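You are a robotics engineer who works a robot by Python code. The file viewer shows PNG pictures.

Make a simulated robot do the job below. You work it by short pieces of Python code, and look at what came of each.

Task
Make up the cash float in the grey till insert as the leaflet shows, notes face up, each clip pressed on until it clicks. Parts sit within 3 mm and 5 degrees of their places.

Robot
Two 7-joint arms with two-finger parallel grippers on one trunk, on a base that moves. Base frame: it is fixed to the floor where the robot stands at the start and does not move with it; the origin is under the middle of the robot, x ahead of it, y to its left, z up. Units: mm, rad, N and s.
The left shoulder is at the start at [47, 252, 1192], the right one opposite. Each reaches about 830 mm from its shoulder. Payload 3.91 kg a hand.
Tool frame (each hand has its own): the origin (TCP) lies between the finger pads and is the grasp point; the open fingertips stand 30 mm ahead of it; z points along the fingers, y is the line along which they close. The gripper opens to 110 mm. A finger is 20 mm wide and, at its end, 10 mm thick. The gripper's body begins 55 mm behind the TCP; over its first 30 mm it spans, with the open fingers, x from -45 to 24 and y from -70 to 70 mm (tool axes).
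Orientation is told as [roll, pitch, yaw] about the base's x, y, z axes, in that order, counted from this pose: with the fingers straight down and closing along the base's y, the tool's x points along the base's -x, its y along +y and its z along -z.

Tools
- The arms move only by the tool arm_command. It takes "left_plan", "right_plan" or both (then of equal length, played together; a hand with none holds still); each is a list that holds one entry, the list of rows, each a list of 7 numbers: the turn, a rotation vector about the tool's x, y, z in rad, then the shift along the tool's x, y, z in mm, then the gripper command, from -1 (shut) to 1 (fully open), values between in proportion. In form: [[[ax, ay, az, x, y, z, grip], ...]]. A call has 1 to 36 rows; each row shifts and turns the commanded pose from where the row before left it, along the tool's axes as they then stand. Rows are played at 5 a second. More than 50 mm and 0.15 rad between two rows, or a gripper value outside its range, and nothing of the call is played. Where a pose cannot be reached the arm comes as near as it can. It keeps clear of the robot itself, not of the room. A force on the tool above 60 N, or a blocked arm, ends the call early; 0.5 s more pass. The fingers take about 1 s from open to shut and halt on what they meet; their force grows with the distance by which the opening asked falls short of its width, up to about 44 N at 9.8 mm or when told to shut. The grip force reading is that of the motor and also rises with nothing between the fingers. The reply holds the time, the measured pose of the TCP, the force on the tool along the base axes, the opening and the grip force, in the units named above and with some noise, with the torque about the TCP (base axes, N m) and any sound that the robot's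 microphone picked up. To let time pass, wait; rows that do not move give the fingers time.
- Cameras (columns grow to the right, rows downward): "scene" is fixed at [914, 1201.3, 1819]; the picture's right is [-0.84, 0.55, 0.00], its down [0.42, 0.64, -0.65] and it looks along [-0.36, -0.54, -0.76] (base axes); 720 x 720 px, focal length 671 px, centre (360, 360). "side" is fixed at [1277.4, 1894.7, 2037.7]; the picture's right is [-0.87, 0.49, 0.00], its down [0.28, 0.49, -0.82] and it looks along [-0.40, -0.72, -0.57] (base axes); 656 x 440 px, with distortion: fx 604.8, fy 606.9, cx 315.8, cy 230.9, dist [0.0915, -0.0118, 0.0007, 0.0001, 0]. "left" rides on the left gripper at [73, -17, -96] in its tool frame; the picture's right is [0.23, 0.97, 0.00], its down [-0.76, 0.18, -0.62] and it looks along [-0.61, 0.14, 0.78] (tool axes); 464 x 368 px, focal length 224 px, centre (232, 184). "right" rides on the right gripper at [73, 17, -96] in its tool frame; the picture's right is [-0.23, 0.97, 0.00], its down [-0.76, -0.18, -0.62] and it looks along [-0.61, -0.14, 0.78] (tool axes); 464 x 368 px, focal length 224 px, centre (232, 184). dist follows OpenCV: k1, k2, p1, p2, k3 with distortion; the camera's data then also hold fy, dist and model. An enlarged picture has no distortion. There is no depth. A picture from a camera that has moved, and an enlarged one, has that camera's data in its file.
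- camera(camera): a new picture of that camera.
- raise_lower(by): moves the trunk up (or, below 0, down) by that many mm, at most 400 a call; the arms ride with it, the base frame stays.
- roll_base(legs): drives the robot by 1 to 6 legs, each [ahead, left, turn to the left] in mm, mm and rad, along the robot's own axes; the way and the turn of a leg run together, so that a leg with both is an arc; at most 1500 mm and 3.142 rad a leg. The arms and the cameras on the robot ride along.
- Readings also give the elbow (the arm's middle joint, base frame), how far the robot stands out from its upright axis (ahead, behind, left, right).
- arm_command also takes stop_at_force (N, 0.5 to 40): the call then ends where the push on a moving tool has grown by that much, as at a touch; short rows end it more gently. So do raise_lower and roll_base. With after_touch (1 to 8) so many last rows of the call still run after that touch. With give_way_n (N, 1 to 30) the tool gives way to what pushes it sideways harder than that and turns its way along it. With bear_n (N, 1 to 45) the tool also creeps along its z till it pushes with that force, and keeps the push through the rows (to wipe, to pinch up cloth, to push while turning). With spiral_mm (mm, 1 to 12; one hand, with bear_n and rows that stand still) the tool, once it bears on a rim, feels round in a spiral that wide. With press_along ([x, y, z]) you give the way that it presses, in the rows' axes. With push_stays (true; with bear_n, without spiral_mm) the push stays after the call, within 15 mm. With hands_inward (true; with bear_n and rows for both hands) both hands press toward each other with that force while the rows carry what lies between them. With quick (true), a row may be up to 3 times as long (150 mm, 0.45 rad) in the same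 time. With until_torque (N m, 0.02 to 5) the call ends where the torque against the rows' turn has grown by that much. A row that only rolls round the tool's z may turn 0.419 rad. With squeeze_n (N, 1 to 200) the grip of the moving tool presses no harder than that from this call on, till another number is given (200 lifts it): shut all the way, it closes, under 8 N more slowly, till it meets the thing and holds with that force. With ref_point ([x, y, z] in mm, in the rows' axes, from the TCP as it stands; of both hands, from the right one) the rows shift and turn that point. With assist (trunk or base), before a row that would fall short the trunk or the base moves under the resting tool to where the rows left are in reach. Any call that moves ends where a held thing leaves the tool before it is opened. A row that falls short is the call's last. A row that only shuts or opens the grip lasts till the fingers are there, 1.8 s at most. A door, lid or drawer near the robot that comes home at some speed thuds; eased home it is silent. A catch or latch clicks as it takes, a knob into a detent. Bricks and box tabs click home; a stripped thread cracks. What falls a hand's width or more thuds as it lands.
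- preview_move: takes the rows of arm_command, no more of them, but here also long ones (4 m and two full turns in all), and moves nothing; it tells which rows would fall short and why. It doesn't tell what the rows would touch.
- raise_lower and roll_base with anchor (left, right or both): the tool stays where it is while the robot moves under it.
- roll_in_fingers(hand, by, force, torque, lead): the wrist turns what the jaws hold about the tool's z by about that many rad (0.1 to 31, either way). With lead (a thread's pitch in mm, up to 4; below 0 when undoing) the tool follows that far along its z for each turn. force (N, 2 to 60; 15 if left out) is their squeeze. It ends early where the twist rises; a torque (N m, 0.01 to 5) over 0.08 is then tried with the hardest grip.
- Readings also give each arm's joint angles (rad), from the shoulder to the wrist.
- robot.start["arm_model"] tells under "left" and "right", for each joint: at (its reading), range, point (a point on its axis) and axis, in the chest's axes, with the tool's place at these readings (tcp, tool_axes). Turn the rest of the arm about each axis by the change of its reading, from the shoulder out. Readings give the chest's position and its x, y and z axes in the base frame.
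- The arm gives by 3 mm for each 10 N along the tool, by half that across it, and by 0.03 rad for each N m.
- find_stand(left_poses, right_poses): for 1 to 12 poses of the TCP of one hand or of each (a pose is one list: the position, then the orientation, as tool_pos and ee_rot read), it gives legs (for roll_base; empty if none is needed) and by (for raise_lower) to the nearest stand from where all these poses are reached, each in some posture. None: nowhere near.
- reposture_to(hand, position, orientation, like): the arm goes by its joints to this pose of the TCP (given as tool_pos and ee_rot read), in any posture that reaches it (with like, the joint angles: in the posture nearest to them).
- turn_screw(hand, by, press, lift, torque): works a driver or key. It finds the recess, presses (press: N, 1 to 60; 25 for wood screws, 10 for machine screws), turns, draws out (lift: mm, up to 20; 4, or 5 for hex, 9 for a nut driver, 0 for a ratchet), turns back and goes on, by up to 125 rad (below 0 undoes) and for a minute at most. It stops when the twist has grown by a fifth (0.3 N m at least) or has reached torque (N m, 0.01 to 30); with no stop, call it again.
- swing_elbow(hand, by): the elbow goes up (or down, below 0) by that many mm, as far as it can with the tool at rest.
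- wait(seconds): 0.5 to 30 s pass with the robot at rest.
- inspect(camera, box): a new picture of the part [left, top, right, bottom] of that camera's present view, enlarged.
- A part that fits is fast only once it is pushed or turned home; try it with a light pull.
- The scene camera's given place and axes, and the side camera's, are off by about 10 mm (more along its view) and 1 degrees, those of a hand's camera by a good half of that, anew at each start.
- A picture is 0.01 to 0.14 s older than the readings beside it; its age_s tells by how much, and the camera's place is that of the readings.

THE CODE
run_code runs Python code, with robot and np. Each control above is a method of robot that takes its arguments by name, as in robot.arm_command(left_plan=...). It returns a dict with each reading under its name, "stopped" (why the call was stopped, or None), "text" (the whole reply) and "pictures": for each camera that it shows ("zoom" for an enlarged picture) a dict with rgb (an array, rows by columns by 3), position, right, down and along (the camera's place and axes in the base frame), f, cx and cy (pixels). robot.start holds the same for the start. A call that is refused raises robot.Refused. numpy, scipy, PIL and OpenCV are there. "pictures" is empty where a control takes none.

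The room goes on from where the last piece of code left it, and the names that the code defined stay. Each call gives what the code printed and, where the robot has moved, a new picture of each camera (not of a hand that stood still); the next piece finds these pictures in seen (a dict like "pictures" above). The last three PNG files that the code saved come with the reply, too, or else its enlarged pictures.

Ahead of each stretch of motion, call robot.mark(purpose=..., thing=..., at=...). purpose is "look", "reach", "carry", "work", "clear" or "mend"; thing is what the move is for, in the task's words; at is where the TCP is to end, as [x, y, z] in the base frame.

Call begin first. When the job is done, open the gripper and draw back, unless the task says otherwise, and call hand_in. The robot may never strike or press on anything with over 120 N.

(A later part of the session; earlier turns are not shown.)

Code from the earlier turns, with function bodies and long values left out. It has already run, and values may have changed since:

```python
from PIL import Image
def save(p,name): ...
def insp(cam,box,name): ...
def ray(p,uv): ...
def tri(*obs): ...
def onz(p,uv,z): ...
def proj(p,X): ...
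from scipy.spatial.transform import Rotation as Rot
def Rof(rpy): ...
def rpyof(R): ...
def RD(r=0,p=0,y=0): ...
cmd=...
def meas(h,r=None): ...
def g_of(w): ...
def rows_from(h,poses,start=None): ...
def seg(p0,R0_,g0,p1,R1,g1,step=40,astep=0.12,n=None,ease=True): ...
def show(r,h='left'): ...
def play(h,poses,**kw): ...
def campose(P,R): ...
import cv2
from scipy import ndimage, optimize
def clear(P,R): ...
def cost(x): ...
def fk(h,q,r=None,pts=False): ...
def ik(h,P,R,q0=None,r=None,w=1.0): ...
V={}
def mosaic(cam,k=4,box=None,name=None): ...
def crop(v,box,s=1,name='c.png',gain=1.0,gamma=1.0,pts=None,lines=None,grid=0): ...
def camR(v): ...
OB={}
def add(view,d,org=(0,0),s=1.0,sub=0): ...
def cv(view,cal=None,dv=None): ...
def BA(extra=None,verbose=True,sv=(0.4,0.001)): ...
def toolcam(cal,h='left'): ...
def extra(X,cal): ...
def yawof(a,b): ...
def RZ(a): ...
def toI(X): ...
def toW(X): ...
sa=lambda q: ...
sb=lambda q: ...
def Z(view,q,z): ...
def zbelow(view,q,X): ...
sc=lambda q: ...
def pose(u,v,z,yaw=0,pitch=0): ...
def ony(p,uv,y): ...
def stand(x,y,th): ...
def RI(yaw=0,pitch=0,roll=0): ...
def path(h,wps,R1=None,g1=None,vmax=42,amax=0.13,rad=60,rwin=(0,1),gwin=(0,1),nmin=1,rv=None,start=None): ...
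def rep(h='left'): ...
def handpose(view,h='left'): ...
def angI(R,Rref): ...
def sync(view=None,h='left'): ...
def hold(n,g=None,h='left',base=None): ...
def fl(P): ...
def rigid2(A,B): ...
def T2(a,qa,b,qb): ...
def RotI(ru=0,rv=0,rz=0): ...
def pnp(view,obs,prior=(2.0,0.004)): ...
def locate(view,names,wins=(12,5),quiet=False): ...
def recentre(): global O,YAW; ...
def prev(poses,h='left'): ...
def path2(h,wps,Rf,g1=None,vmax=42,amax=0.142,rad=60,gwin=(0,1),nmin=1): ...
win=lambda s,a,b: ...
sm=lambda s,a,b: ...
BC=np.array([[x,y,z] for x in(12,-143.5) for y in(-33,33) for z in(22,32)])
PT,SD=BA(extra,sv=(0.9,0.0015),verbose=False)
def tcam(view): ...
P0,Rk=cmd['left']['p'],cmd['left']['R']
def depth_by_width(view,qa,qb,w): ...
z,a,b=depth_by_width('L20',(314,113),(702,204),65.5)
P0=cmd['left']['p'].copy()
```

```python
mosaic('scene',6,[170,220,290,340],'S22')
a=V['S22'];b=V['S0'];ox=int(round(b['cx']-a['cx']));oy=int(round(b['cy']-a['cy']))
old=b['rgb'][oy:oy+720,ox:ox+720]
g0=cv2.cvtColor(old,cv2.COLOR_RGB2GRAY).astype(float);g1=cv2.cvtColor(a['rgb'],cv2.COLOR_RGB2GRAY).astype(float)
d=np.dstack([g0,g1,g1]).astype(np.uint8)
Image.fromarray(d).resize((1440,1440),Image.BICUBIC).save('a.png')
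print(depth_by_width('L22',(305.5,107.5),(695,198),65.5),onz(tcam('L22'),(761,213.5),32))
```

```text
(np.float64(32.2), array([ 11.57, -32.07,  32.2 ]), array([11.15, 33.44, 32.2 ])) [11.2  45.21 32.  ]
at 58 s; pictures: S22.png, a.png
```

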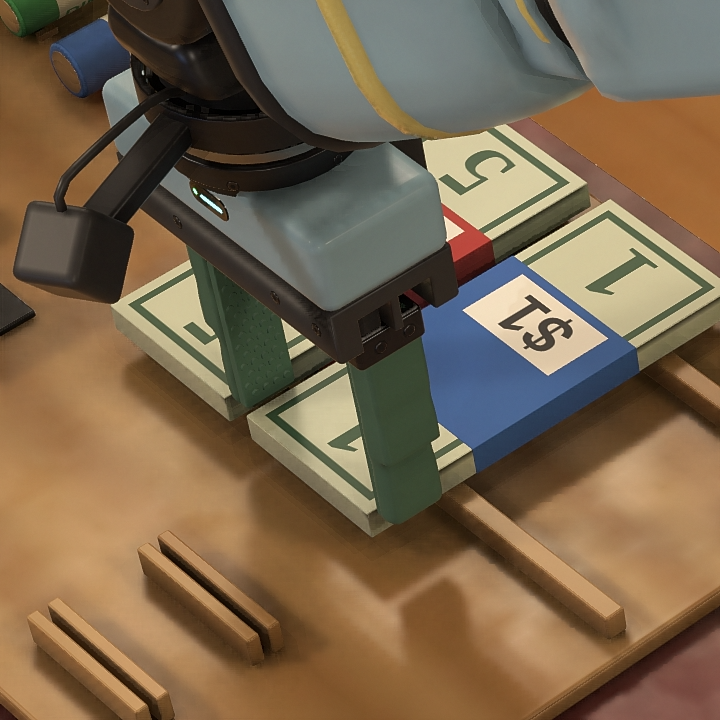

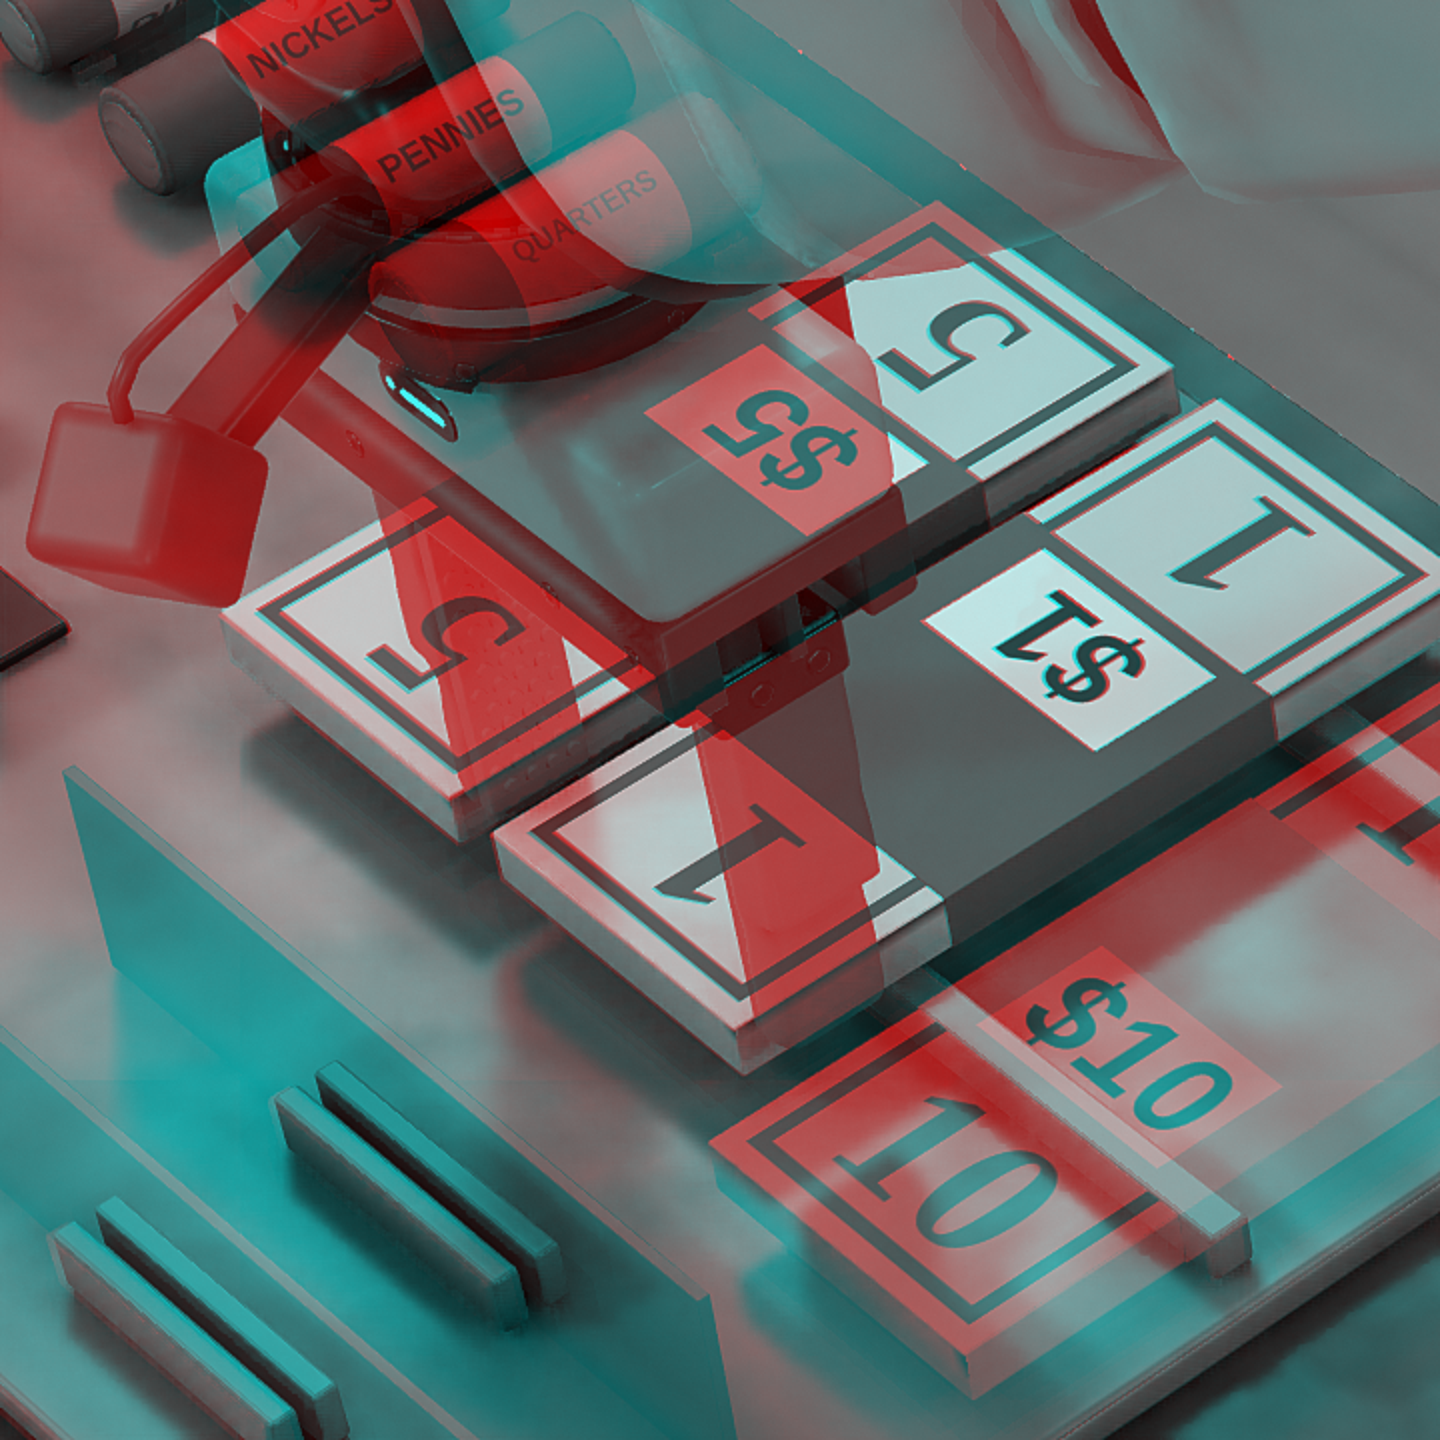

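```python
crop('S22',[200,330,480,560],5,'a.png',gamma=0.6,grid=20)
o=dict(b1fl=(305.5,107.5),b1fr=(695,198))
e=pnp('L22',[(PT[n],np.array(q)+.5) for n,q in o.items()],prior=(1.0,0.002));print(e)
p,R=handpose('L22');print('hand',toI(p),angI(R,RI(180)))
Q=np.array([[x,y,30] for x in(10,-10) for y in(-44.35,-34.35,34.35,44.35)])
crop('S22',[200,330,480,560],5,'a.png',gamma=0.6,grid=20,pts=proj(cv('S22'),np.vstack([p+Q@R.T,[PT['b1fl'],PT['b1fr'],PT['b5fl']]])))
```

```text
[0.72 0.74]
hand [-125.32 -330.67  938.91] [ 0.44 -0.05  0.09]
at 58 s; pictures: a.png
```

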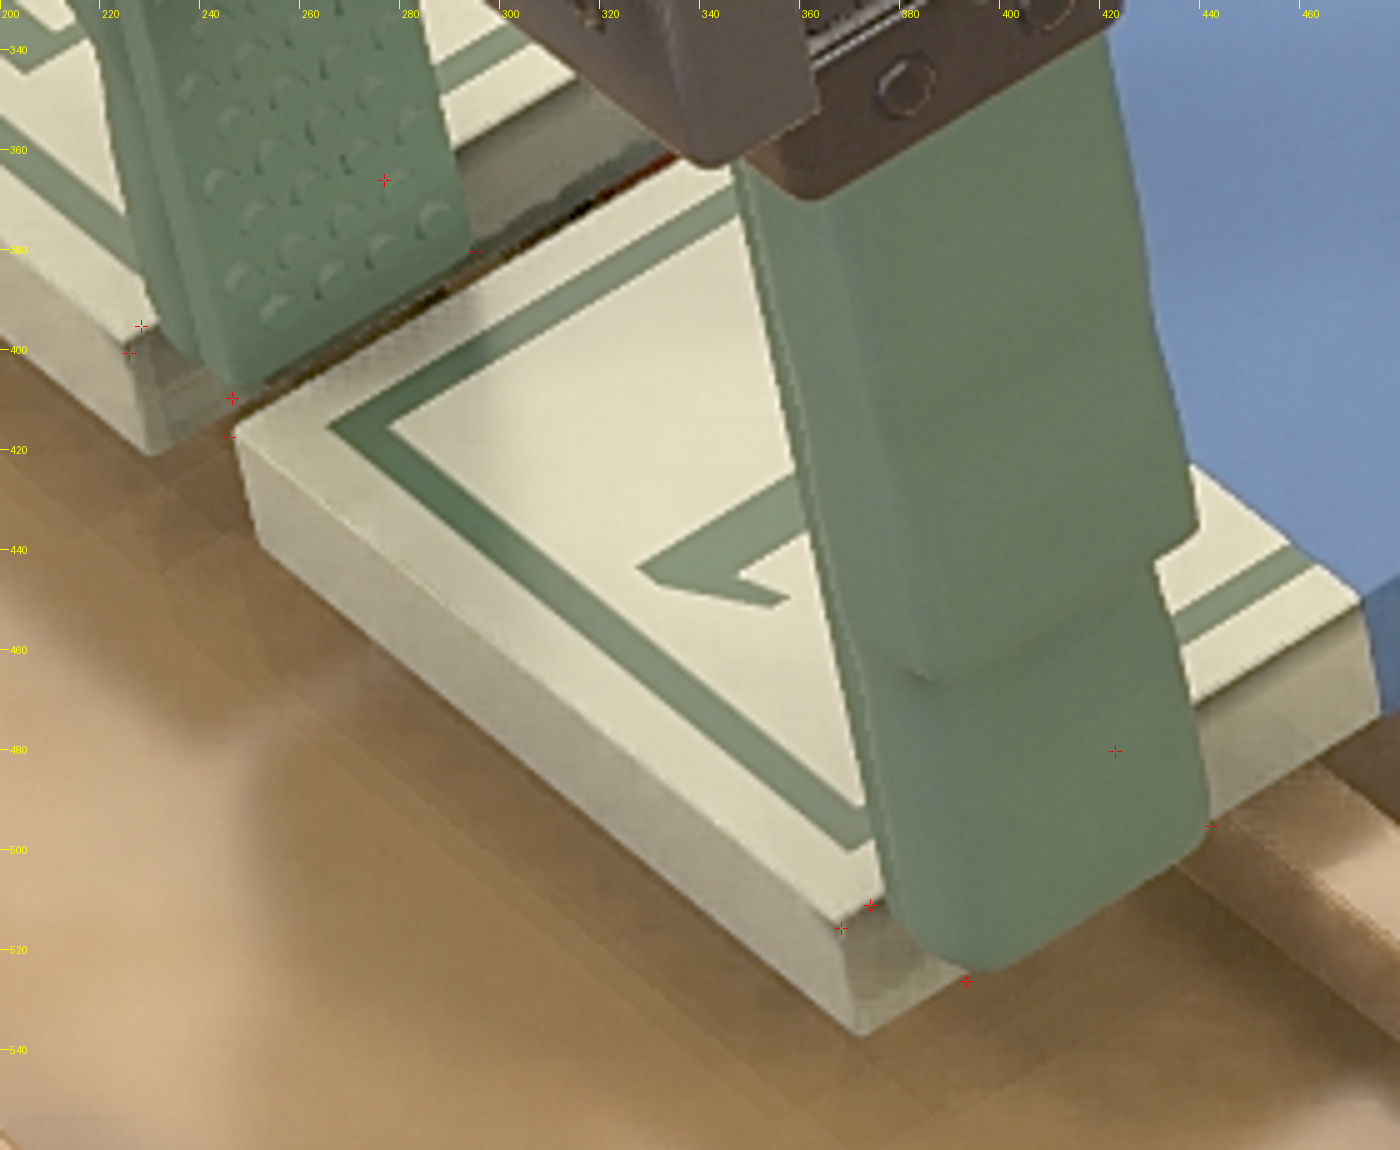

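```python
sync('L22');P0,Rk=cmd['left']['p'],cmd['left']['R']
ps=[(P0+Rk@np.array([0,0,d]),Rk,cmd['left']['g']) for d in(2,4.5,7,9.5)]
r=play('left',ps,stop_at_force=3);rep()
mosaic('left',4,[116,92,348,276],'L23');
```

```text
t 59.4 stop stopped in row 3 (left hand): the force on the tool changed by as much as was asked; the commanded pose now lies on the row's line, as far along as the tool got pos [592.1, 262.7, 938.1] rpy [  -0.29    0.   -169.65] F [-1.0, -0.1, -0.1] T [-0.01, 0.01, 0.02] gap 68.7 gf 0.3
    left joints allow a turn about the tool's z of [4.538, -1.396]
    stopped in row 3 (left hand) the force on the tool changed by as much as was asked; the commanded pose now lies on the row's line, as far along as the tool got
  I meas [-125.17 -332.55  938.1 ] cmd [-125.31 -330.59  929.41] rot err [-0.16  0.05 -0.07] F(I) [-1.    0.08 -0.1 ] q [-0.784, 2.068, 0.848, 2.218, -1.616, 1.182, 1.527] elbow [-170.  -52. 1247.]
at 59 s; pictures: scene, side, L23.png
```

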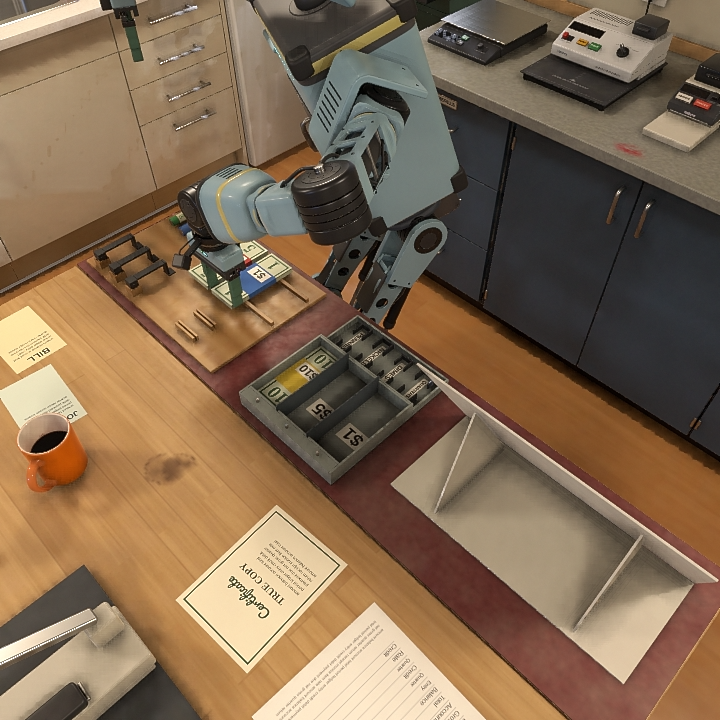

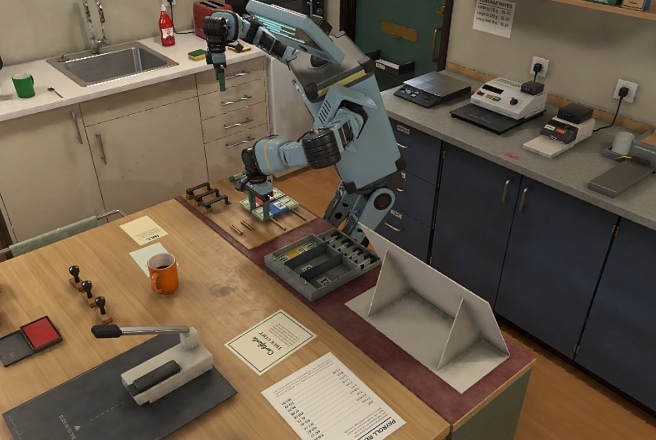

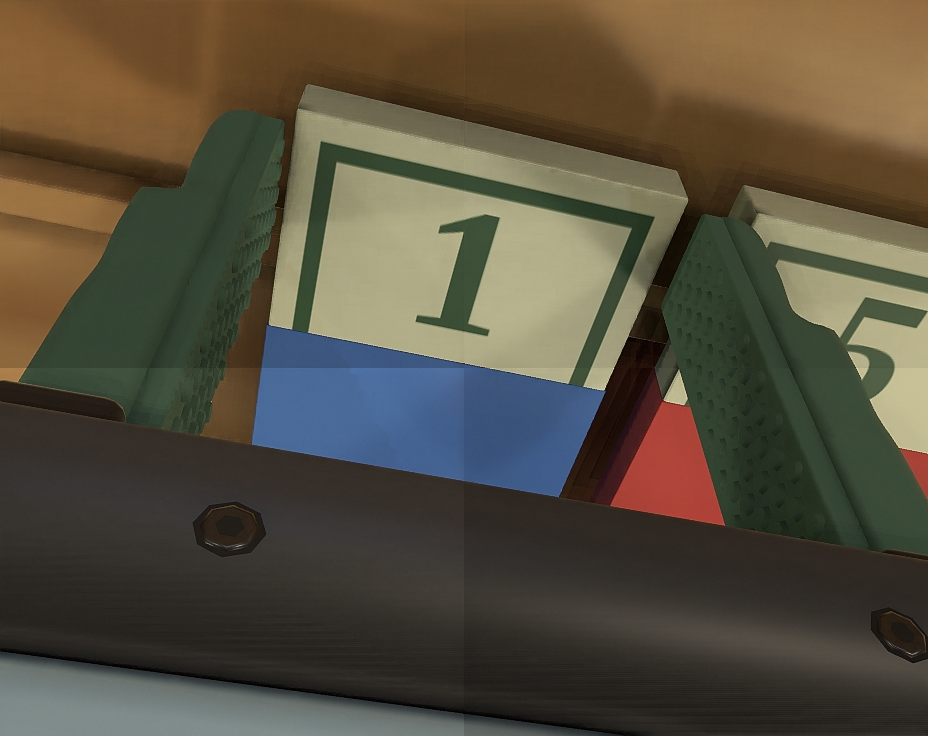

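```python
robot.mark(purpose='mend',thing='gap beside the $1 notes',at=fl(toW([-125.3,-331.8,937.5])))
P0=toW([-125.3,-331.8,938.5]);cmd['left']['p']=P0
ps=[(P0+[0,0,-1.0],Rk,g_of(68.5)),(P0+[0,0,-1.2],Rk,g_of(73)),(P0+[0,0,-1.2],Rk,g_of(78)),(P0+[0,0,-1.2],Rk,g_of(83))]
r=play('left',ps);rep()
mosaic('left',4,[116,92,464,276],'L24');
```

```text
t 60.5 stop None pos [592.6, 262.3, 938.5] rpy [   0.      0.06 -169.82] F [0.6, 0.8, -1.1] T [-0.02, 0.02, -0.01] gap 82.6 gf 0.2
    left joints allow a turn about the tool's z of [4.538, -1.396]
  I meas [-124.75 -333.03  938.5 ] cmd [-125.3 -331.8  937.3] rot err [-0.44 -0.   -0.24] F(I) [ 0.73  0.68 -1.1 ] q [-0.782, 2.07, 0.846, 2.218, -1.614, 1.18, 1.525] elbow [-170.  -52. 1247.]
at 61 s; pictures: scene, left, side, L24.png
```

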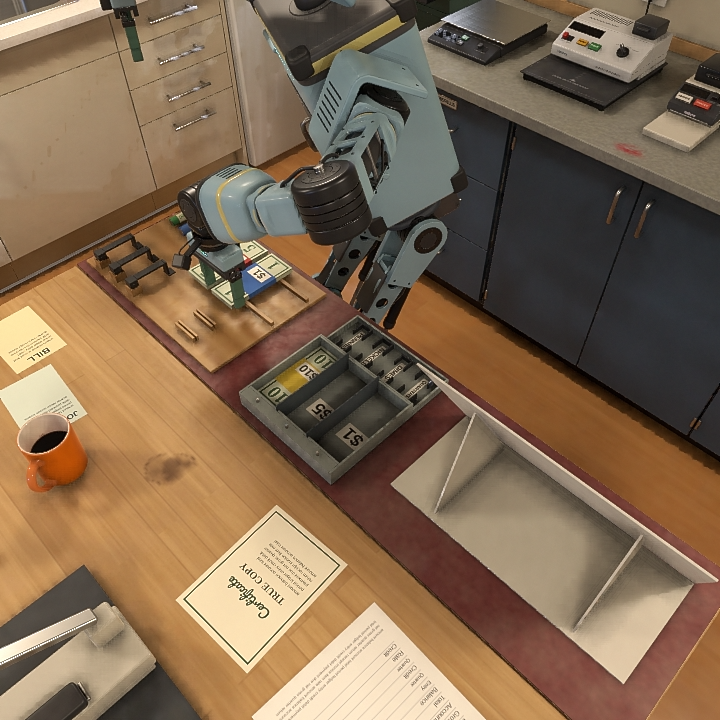

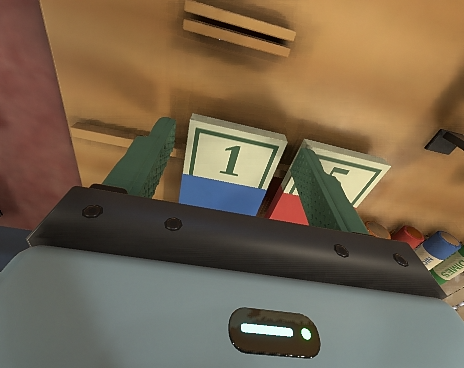

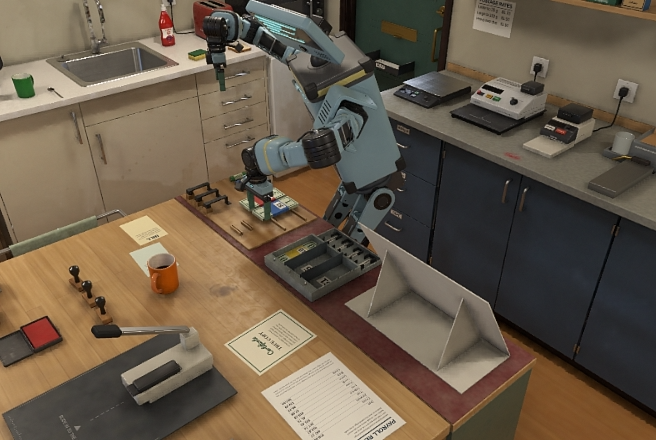

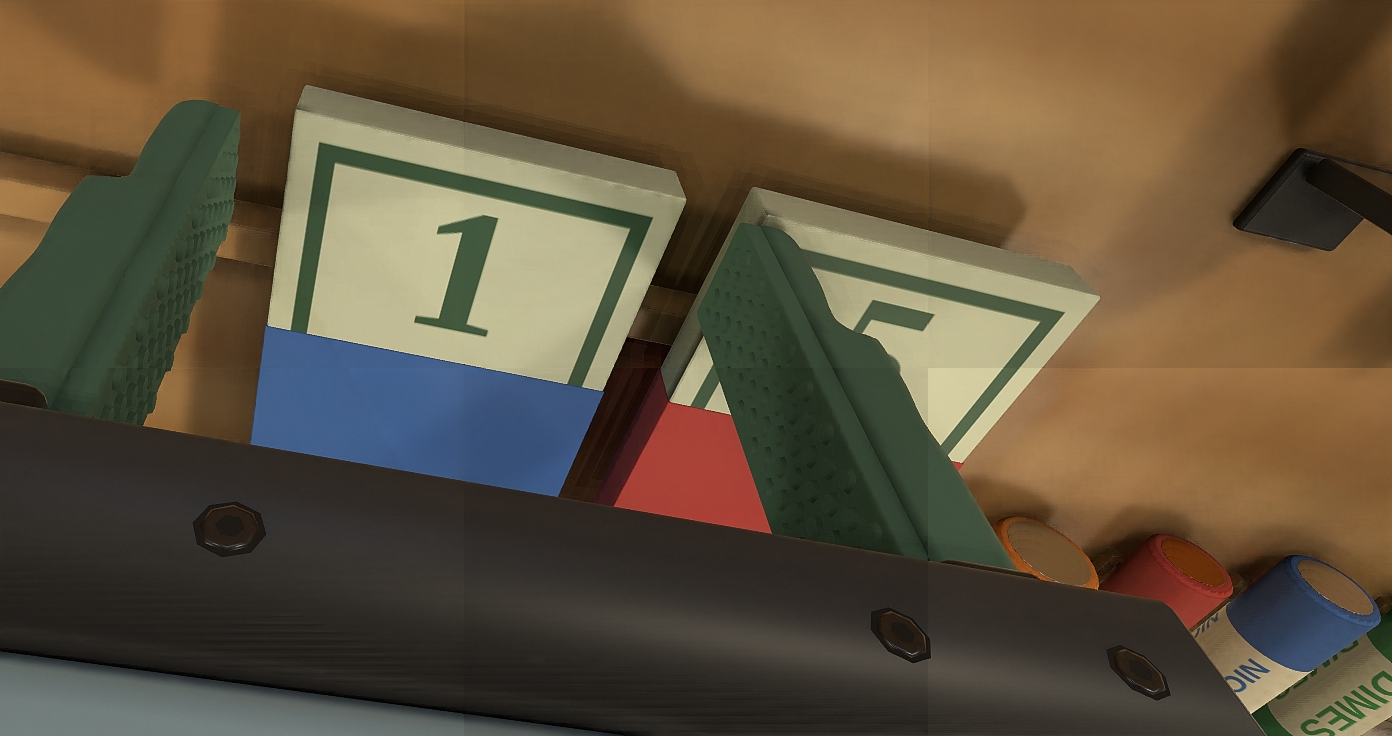

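```python
z,a,b=depth_by_width('L24',(296,109),(686,199),65.5);print(z,a,b,onz(tcam('L24'),(766,216),z),onz(tcam('L24'),(670,402),z))
robot.mark(purpose='reach',thing='$1 notes',at=fl(toW([-125.3,-331,929.3])))
P1=cmd['left']['p']+[0,0,3]+Rk@np.array([0,-1.3,0])
r=play('left',[(cmd['left']['p']+[0,0,3],Rk,g_of(83)),(P1,Rk,g_of(69.5)),(P1,Rk,g_of(69.5))]);rep()
mosaic('left',4,[116,92,348,184],'L25')
crop('L25',[240,80,860,368],2.5,'a.png',gamma=0.7,grid=20)
```

```text
32.1 [ 11.02 -33.48  32.1 ] [10.67 32.01 32.1 ] [10.91 46.29 32.1 ] [-31.93  45.86  32.1 ]
t 61.2 stop None pos [589.7, 263.3, 943.2] rpy [   0.06    0.   -169.65] F [0.3, 0.3, 0.1] T [-0.02, 0.03, 0.01] gap 69.7 gf 0.1
    left joints allow a turn about the tool's z of [4.538, -1.396]
  I meas [-127.42 -331.53  943.2 ] cmd [-125.3  -330.5   940.31] rot err [-0.5   0.05 -0.07] F(I) [0.35 0.24 0.1 ] q [-0.773, 2.059, 0.846, 2.222, -1.611, 1.187, 1.518] elbow [-170.  -49. 1249.]
at 61 s; pictures: scene, left, side, L25.png, a.png
```

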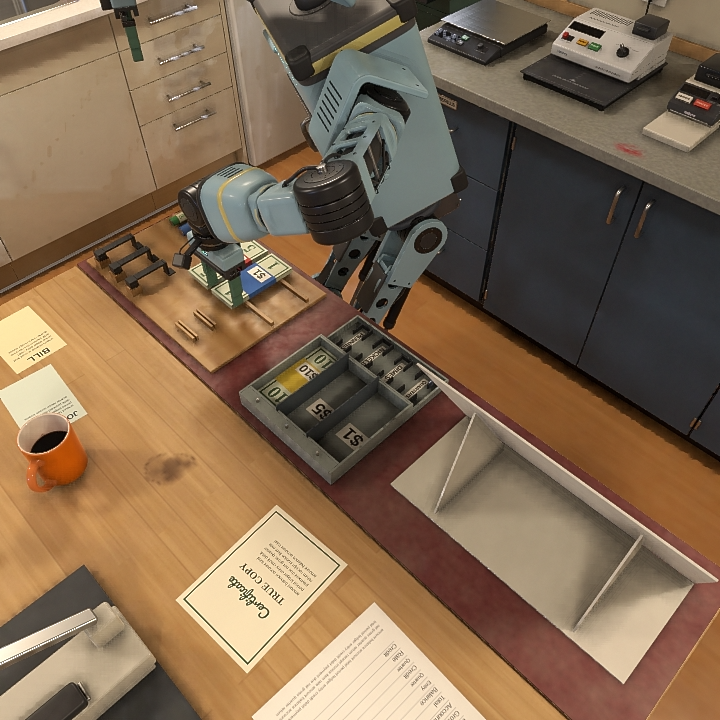

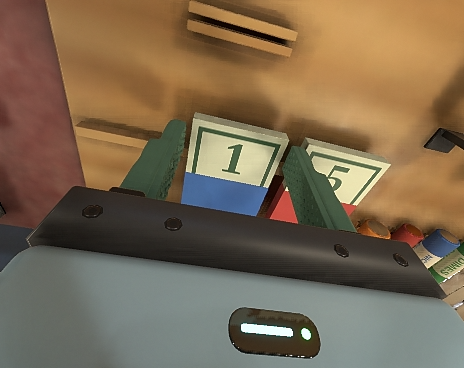

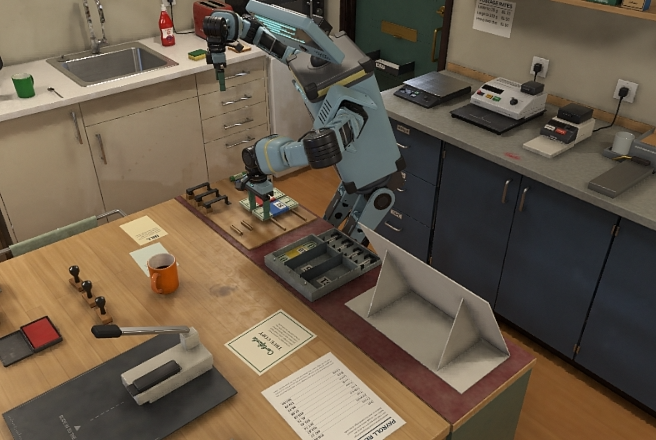

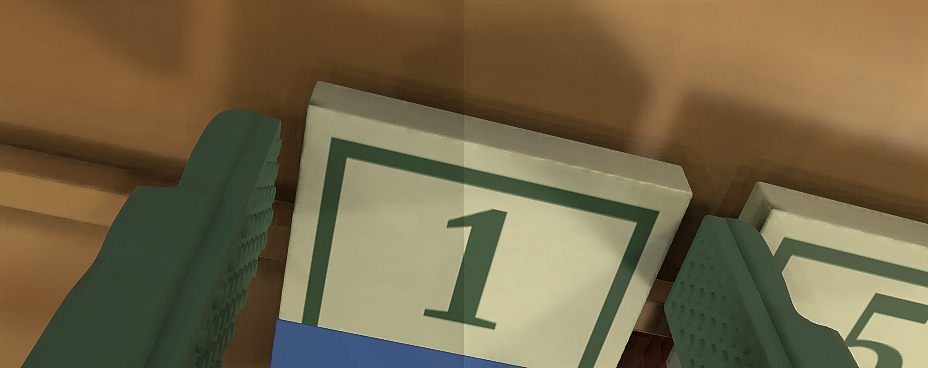

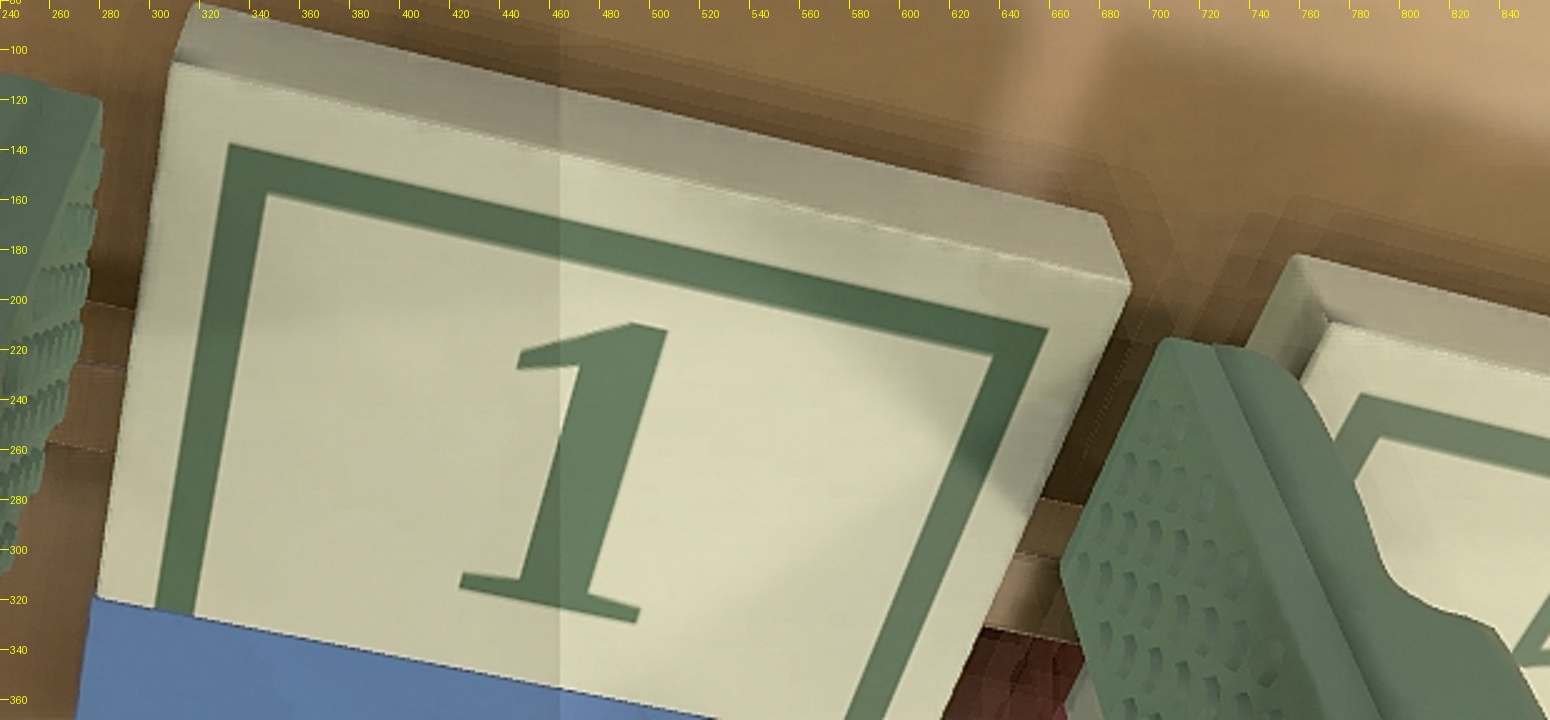

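```python
z,a,b=depth_by_width('L25',(308.5,104.5),(692,194),65.5);c=onz(tcam('L25'),(772,209),z);print(z,a,b,c)
if b[1]<34.2 and a[1]>-34.2 and c[1]>46:
    P0=cmd['left']['p']
    ps=[(P0+Rk@np.array([0,0,d]),Rk,cmd['left']['g']) for d in np.linspace(0,z-22.6,6)[1:]]
    r=play('left',ps,stop_at_force=4);rep()
    mosaic('left',4,[116,92,348,276],'L26');
```

```text
34.7 [ 11.07 -31.89  34.7 ] [10.62 33.64 34.7 ] [11.24 47.97 34.7 ]
t 62.6 stop None pos [591.0, 263.9, 929.4] rpy [  -0.06    0.   -169.82] F [0.5, -0.2, 0.0] T [0.01, 0.03, -0.03] gap 69.7 gf 0.1
    left joints allow a turn about the tool's z of [4.538, -1.396]
  I meas [-126.04 -331.17  929.4 ] cmd [-125.29 -330.41  928.21] rot err [-0.39  0.05 -0.24] F(I) [ 0.46 -0.29  0.  ] q [-0.799, 2.073, 0.831, 2.215, -1.639, 1.157, 1.531] elbow [-168.  -53. 1244.]
at 63 s; pictures: scene, left, side, L26.png
```

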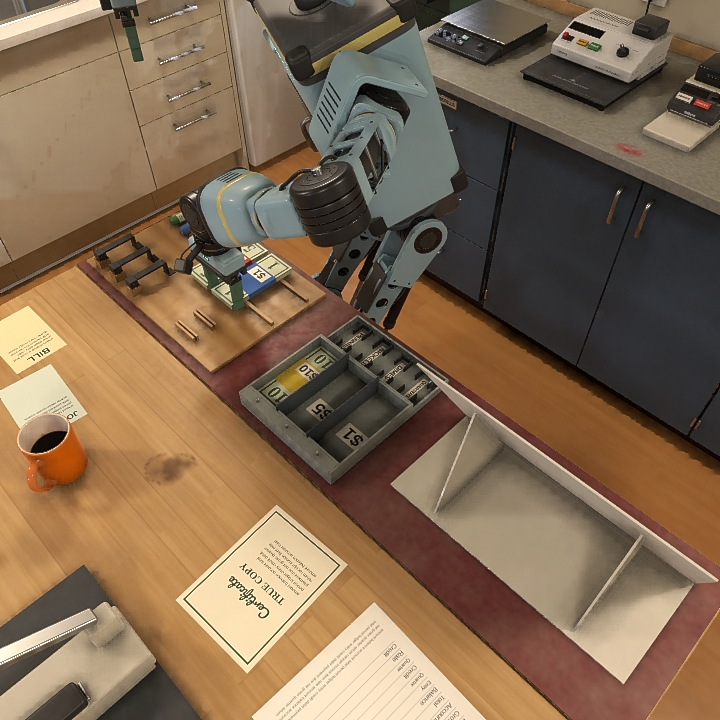

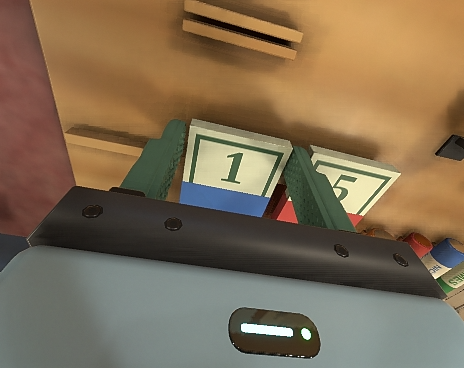

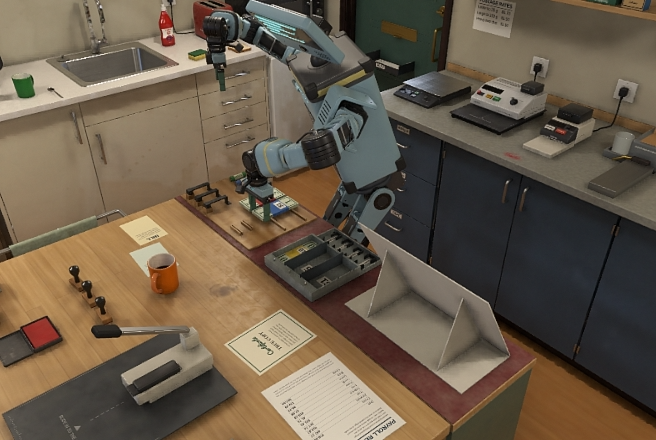

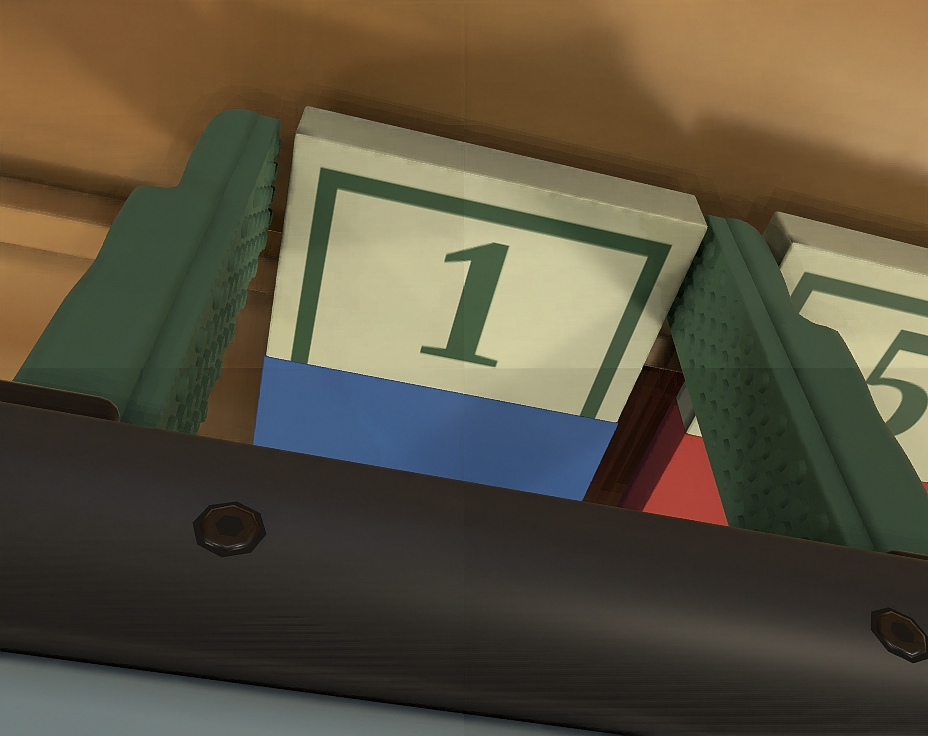

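```python
print('leaflet corner',T2('S0',sa((1322,392)),'L1b',(281,806)))
r=play('left',hold(1,-1),squeeze_n=32);rep()
o=dict(b1fl=(295,133),b1fr=(707,226))
pnp('L26',[(PT[n],np.array(q)+.5) for n,q in o.items()],prior=(1.0,0.002));sync('L26');print(toI(cmd['left']['p']),angI(cmd['left']['R'],RI(180)))
Rg=cmd['left']['R'].copy()
robot.mark(purpose='carry',thing='$1 notes',at=fl(toW([-46.5,75,961])))
TH=19.6
ps=path2('left',[toW([-125.5,-330.5,985]),toW([-60,-60,1016]),toW([-46,75,1018]),toW([-46,75,1008])],lambda s:RI(180,TH*sm(s,0.35,0.95)),rad=[30,50,8],vmax=38)
prev(ps);print([round(min((P+R@c)[2] for c in BC)) for P,R,g in ps],[int(toI(P)[1]) for P,R,g in ps])
r=play('left',ps);rep()
mosaic('left',4,[116,0,464,276],'L27');mosaic('scene',6,[250,340,490,460],'S27');
```

```text
leaflet corner (array([-145.46,   73.26, 1081.3 ]), [68.9, 68.9])
t 63.1 stop None pos [591.0, 263.9, 929.4] rpy [  -0.06    0.   -169.82] F [-0.2, 0.8, 0.1] T [0.02, -0.03, -0.06] gap 65.3 gf 28.2
    left joints allow a turn about the tool's z of [4.538, -1.396]
  I meas [-126.04 -331.17  929.4 ] cmd [-125.29 -330.41  928.21] rot err [-0.39  0.05 -0.24] F(I) [-0.05  0.82  0.1 ] q [-0.799, 2.073, 0.833, 2.215, -1.639, 1.157, 1.532] elbow [-168.  -53. 1244.]
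[-125.48 -330.66  928.98] [ 0.32 -0.03  0.01]
15 every row is in reach
[909, 933, 956, 960, 964, 967, 967, 964, 960, 954, 948, 942, 940, 939, 930] [-330, -329, -305, -270, -235, -200, -166, -131, -96, -61, -25, 10, 46, 69, 75]
t 66.6 stop None pos [595.0, 678.0, 1006.8] rpy [   0.29   20.05 -169.54] F [-0.4, 0.1, -0.2] T [0.04, -0.04, 0.0] gap 65.3 gf 28.8
    left joints allow a turn about the tool's z of [3.142, -3.142]
  I meas [ -47.87   75.5  1006.8 ] cmd [ -46.   75. 1008.] rot err [-0.27 -0.45  0.04] F(I) [-0.38  0.17 -0.2 ] q [-0.463, 1.035, 1.22, 1.77, -1.915, 1.588, 0.113] elbow [-404.   84. 1085.]
at 67 s; pictures: scene, left, side, L27.png, S27.png
```

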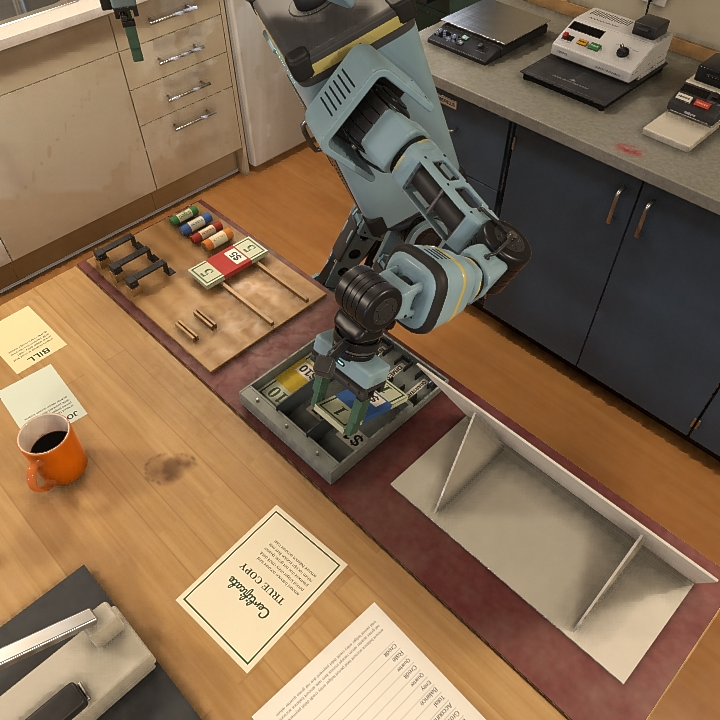

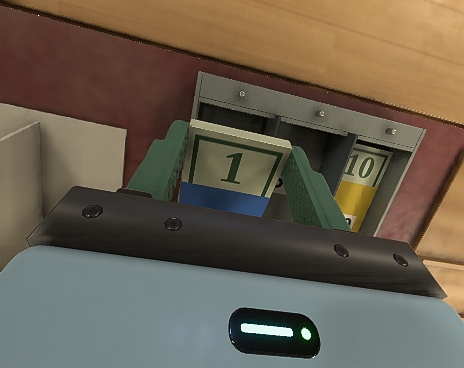

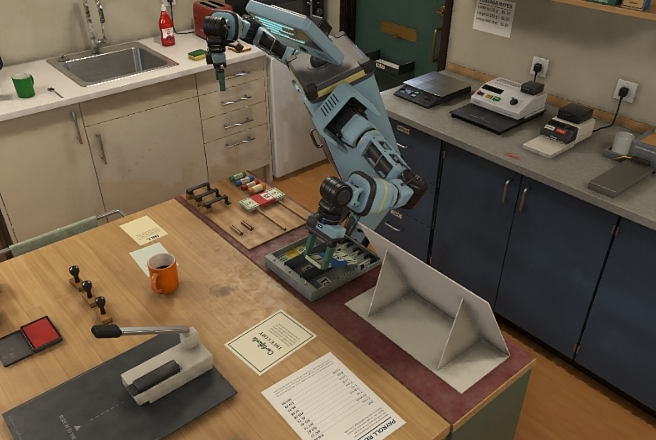

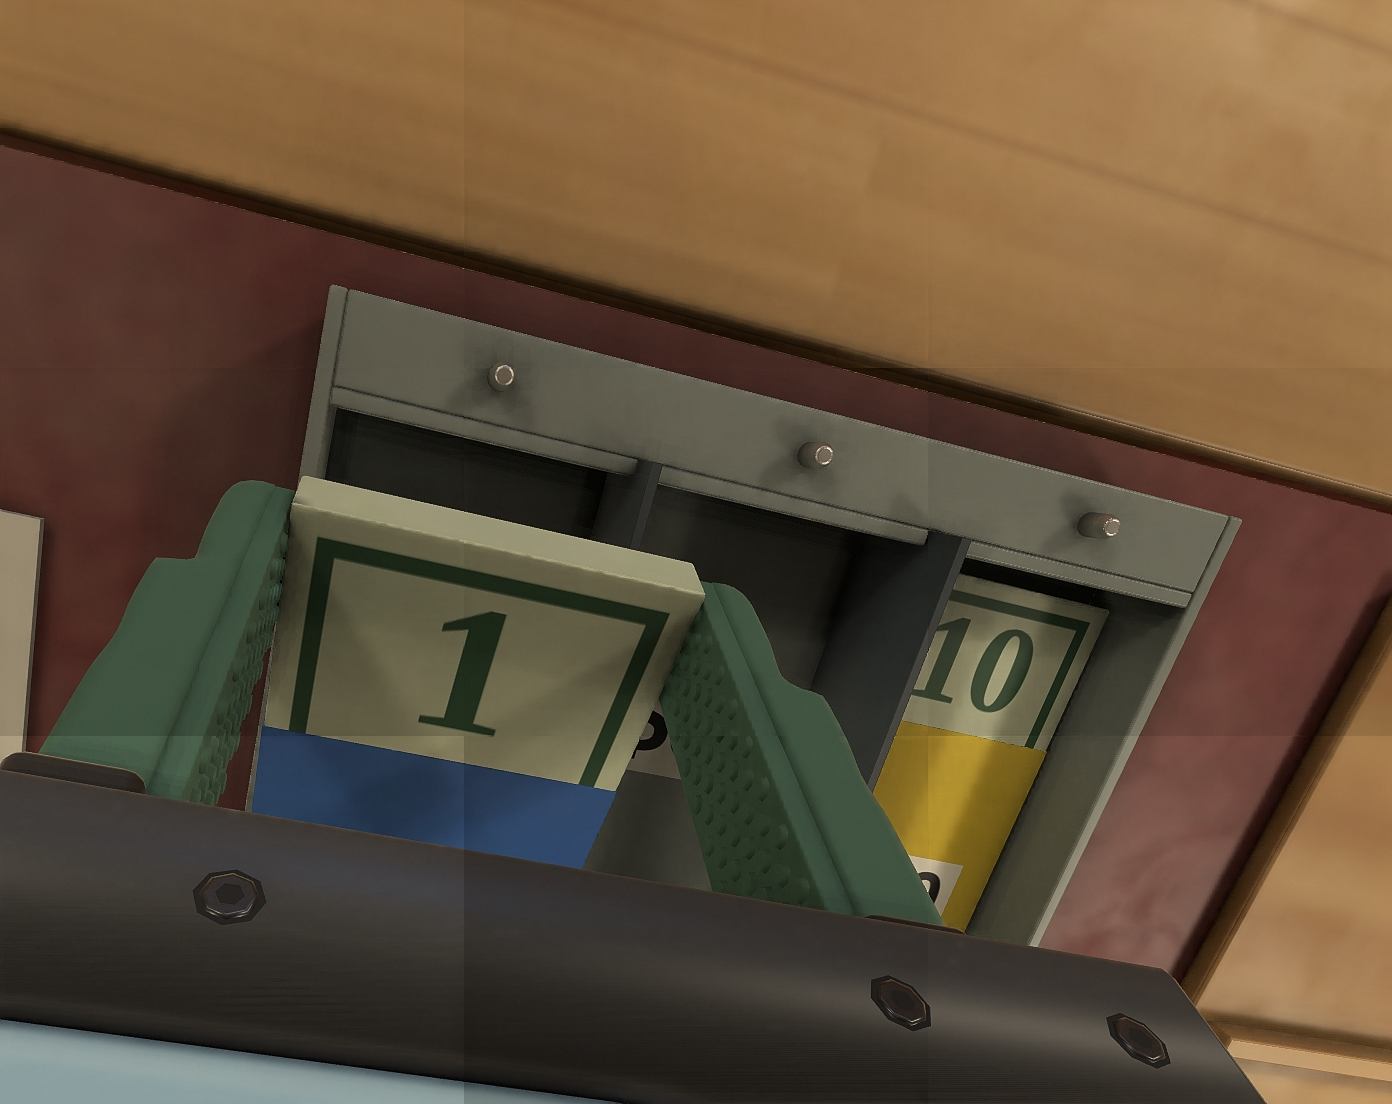

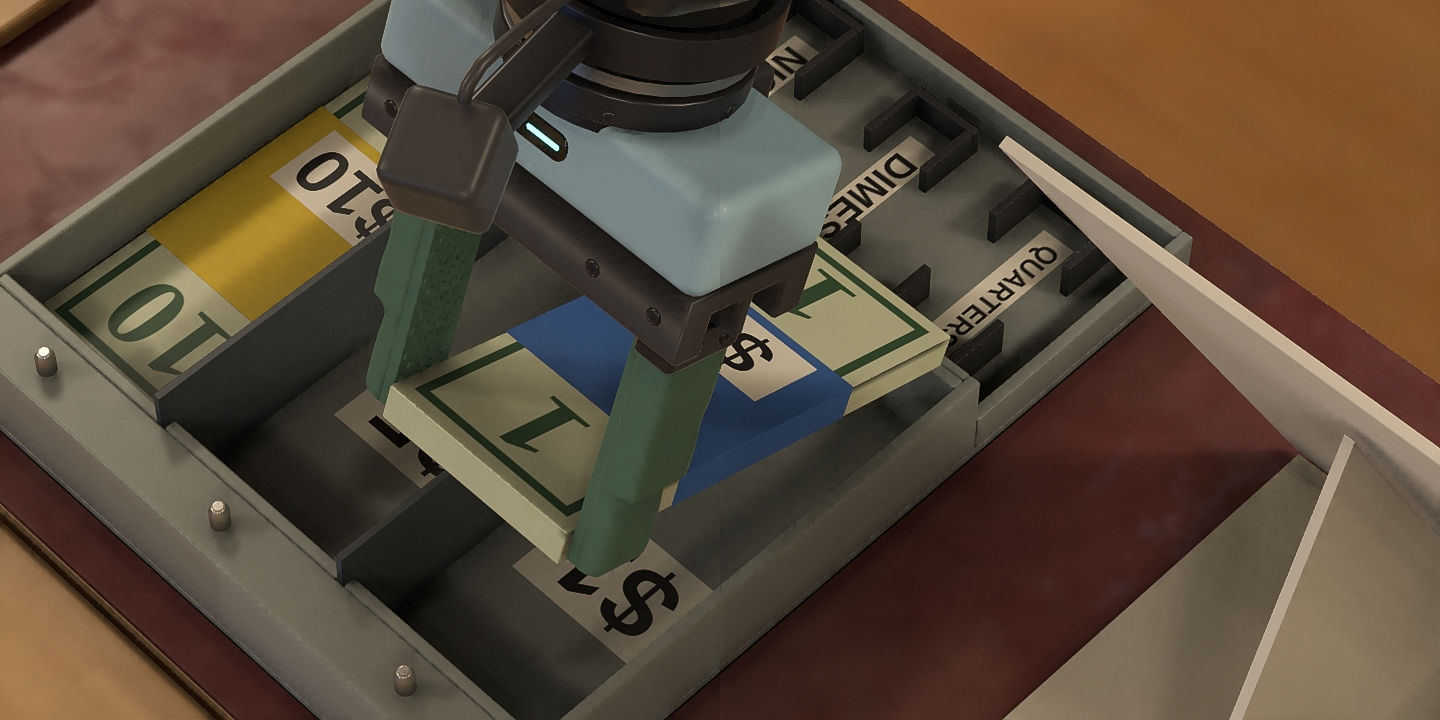

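```python
add('L27',dict(pin1=(504,375),pin5=(823,455),pin10=(1110,525),nfl=(331,285),nfr=(1242,519)))
for n,v in(('nfl','L1b'),('pin5','L1b'),('pin1','L1b'),('pin5','L5')): OB[n].pop(v,None)
keep={n:toI(PT[n]) for n in PT if n[0]=='k'}
PT,SD=BA(extra,sv=(0.9,0.0015),verbose=False);recentre()
for n in keep: PT.setdefault(n,toW(keep[n]))
for n in('pin1','pin5','pin10','nfl','nfr','nnl','nnr','i5fl'): print(n,toI(PT[n]))
def fitbody(obs,P0,R0_,prior=(3,0.02)):
    def f(x):
        R=Rot.from_rotvec(x[3:]/1e3).as_matrix()@R0_;P=P0+x[:3]
        return np.r_[np.concatenate([(proj(cv(v),P+R@np.array(m,float))-np.array(q)-.5)/0.8 for v,m,q in obs]),x[:3]/prior[0],x[3:]/1e3/prior[1]]
    s=optimize.least_squares(f,np.zeros(6),loss='soft_l1');x=s.x
    print('res',np.linalg.norm(s.fun[:-6].reshape(-1,2),axis=1).round(1))
    return P0+x[:3],Rot.from_rotvec(x[3:]/1e3).as_matrix()@R0_
p,R=handpose('L27');print('hand',toI(p),angI(R,RI(180,TH)))
# bundle frame like the tool's: x to the gripped end, z down, origin at the centre of the top face
hl,hw=77.5,32.75
obs=[('L27',(hl,-hw,0),(294,502)),('L27',(hl,hw,0),(705,594)),('L27',(35.1,-33.05,-.3),(262,726)),('L27',(35.1,33.05,-.3),(616,791)),
 ('S27',(hl,hw,0),(391,386)),('S27',(hl,-hw,0),(566,534)),('S27',(-hl,-hw,0),(949,340)),('S27',(-35.1,-33.05,-.3),(851,387)),('S27',(35.1,33.05,-.3),(508,331))]
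Pb,Rb=fitbody(obs,p+R@np.array([11.3-hl,0,22.3]),R)
Tb=(R.T@(Pb-p),R.T@Rb);print('in tool',Tb[0],np.degrees(Rot.from_matrix(Tb[1]).as_rotvec()),'bundle ang',angI(Rb,RI(180,TH)))
for c in[(-hl,-hw,0),(-hl,hw,0),(-hl,-hw,10),(-hl,hw,10),(hl,-hw,10),(hl,hw,10)]: print(c,toI(Pb+Rb@np.array(c)))
print('$10 far corner',Z('L27',(1109,610),892.4),Z('L27',(1046,751),892.7))
```

```text
frame 10.325887377675459 [655.81 612.31   0.  ] 0.23034657694174854
pin1 [ -0.3   74.97 921.57]
pin5 [ -0.14   0.01 921.6 ]
pin10 [ -0.13 -75.05 921.63]
nfl [  9.02 115.   913.58]
nfr [   9.61 -114.65  913.58]
nnl [-182.37  115.12  913.52]
nnr [-182.46 -114.55  913.48]
i5fl [-61.02  25.02 882.18]
hand [ -48.19   76.15 1006.7 ] [-0.06 -0.44  0.09]
res [0.5 1.6 6.9 2.9 2.5 1.8 2.2 2.7 4. ]
in tool [-66.43   0.09  23.15] [-0.37  0.23  0.15] bundle ang [-0.36 -0.68 -0.18]
(-77.5, -32.75, 0) [-175.26  108.74  935.13]
(-77.5, 32.75, 0) [-175.47   43.24  935.53]
(-77.5, -32.75, 10) [-171.8   108.67  925.75]
(-77.5, 32.75, 10) [-172.     43.17  926.15]
(77.5, -32.75, 10) [-26.4  108.55 979.46]
(77.5, 32.75, 10) [-26.61  43.05 979.87]
$10 far corner [ -19.13 -109.21  892.4 ] [ -62.04 -109.08  892.7 ]
at 67 s; pictures: none, as the robot has not moved
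```

```python
sync('L27');P0=toI(cmd['left']['p']);Rk=cmd['left']['R']
ps=[(toW(P0+[0.9,-1.0,-d]),Rk,-1) for d in(2,7,12,17,22,27,32,36,39.5,42,43.7)]
r=play('left',ps,stop_at_force=2.5);rep()
mosaic('left',4,[116,0,464,184],'L28');mosaic('scene',6,[290,360,410,480],'S28');
```

```text
t 69.1 stop None pos [597.2, 675.9, 961.7] rpy [   0.11   19.94 -169.6 ] F [0.4, -0.1, -1.3] T [0.01, -0.06, -0.03] gap 65.3 gf 28.2
    left joints allow a turn about the tool's z of [3.142, -3.316]
  I meas [-46.26  73.07 961.7 ] cmd [-47.29  75.15 963.  ] rot err [-0.05  0.1  -0.05] F(I) [ 0.38 -0.17 -1.3 ] q [-0.459, 0.998, 1.11, 1.763, -1.951, 1.48, 0.112] elbow [-410.   77. 1072.]
at 69 s; pictures: scene, left, side, L28.png, S28.png
```

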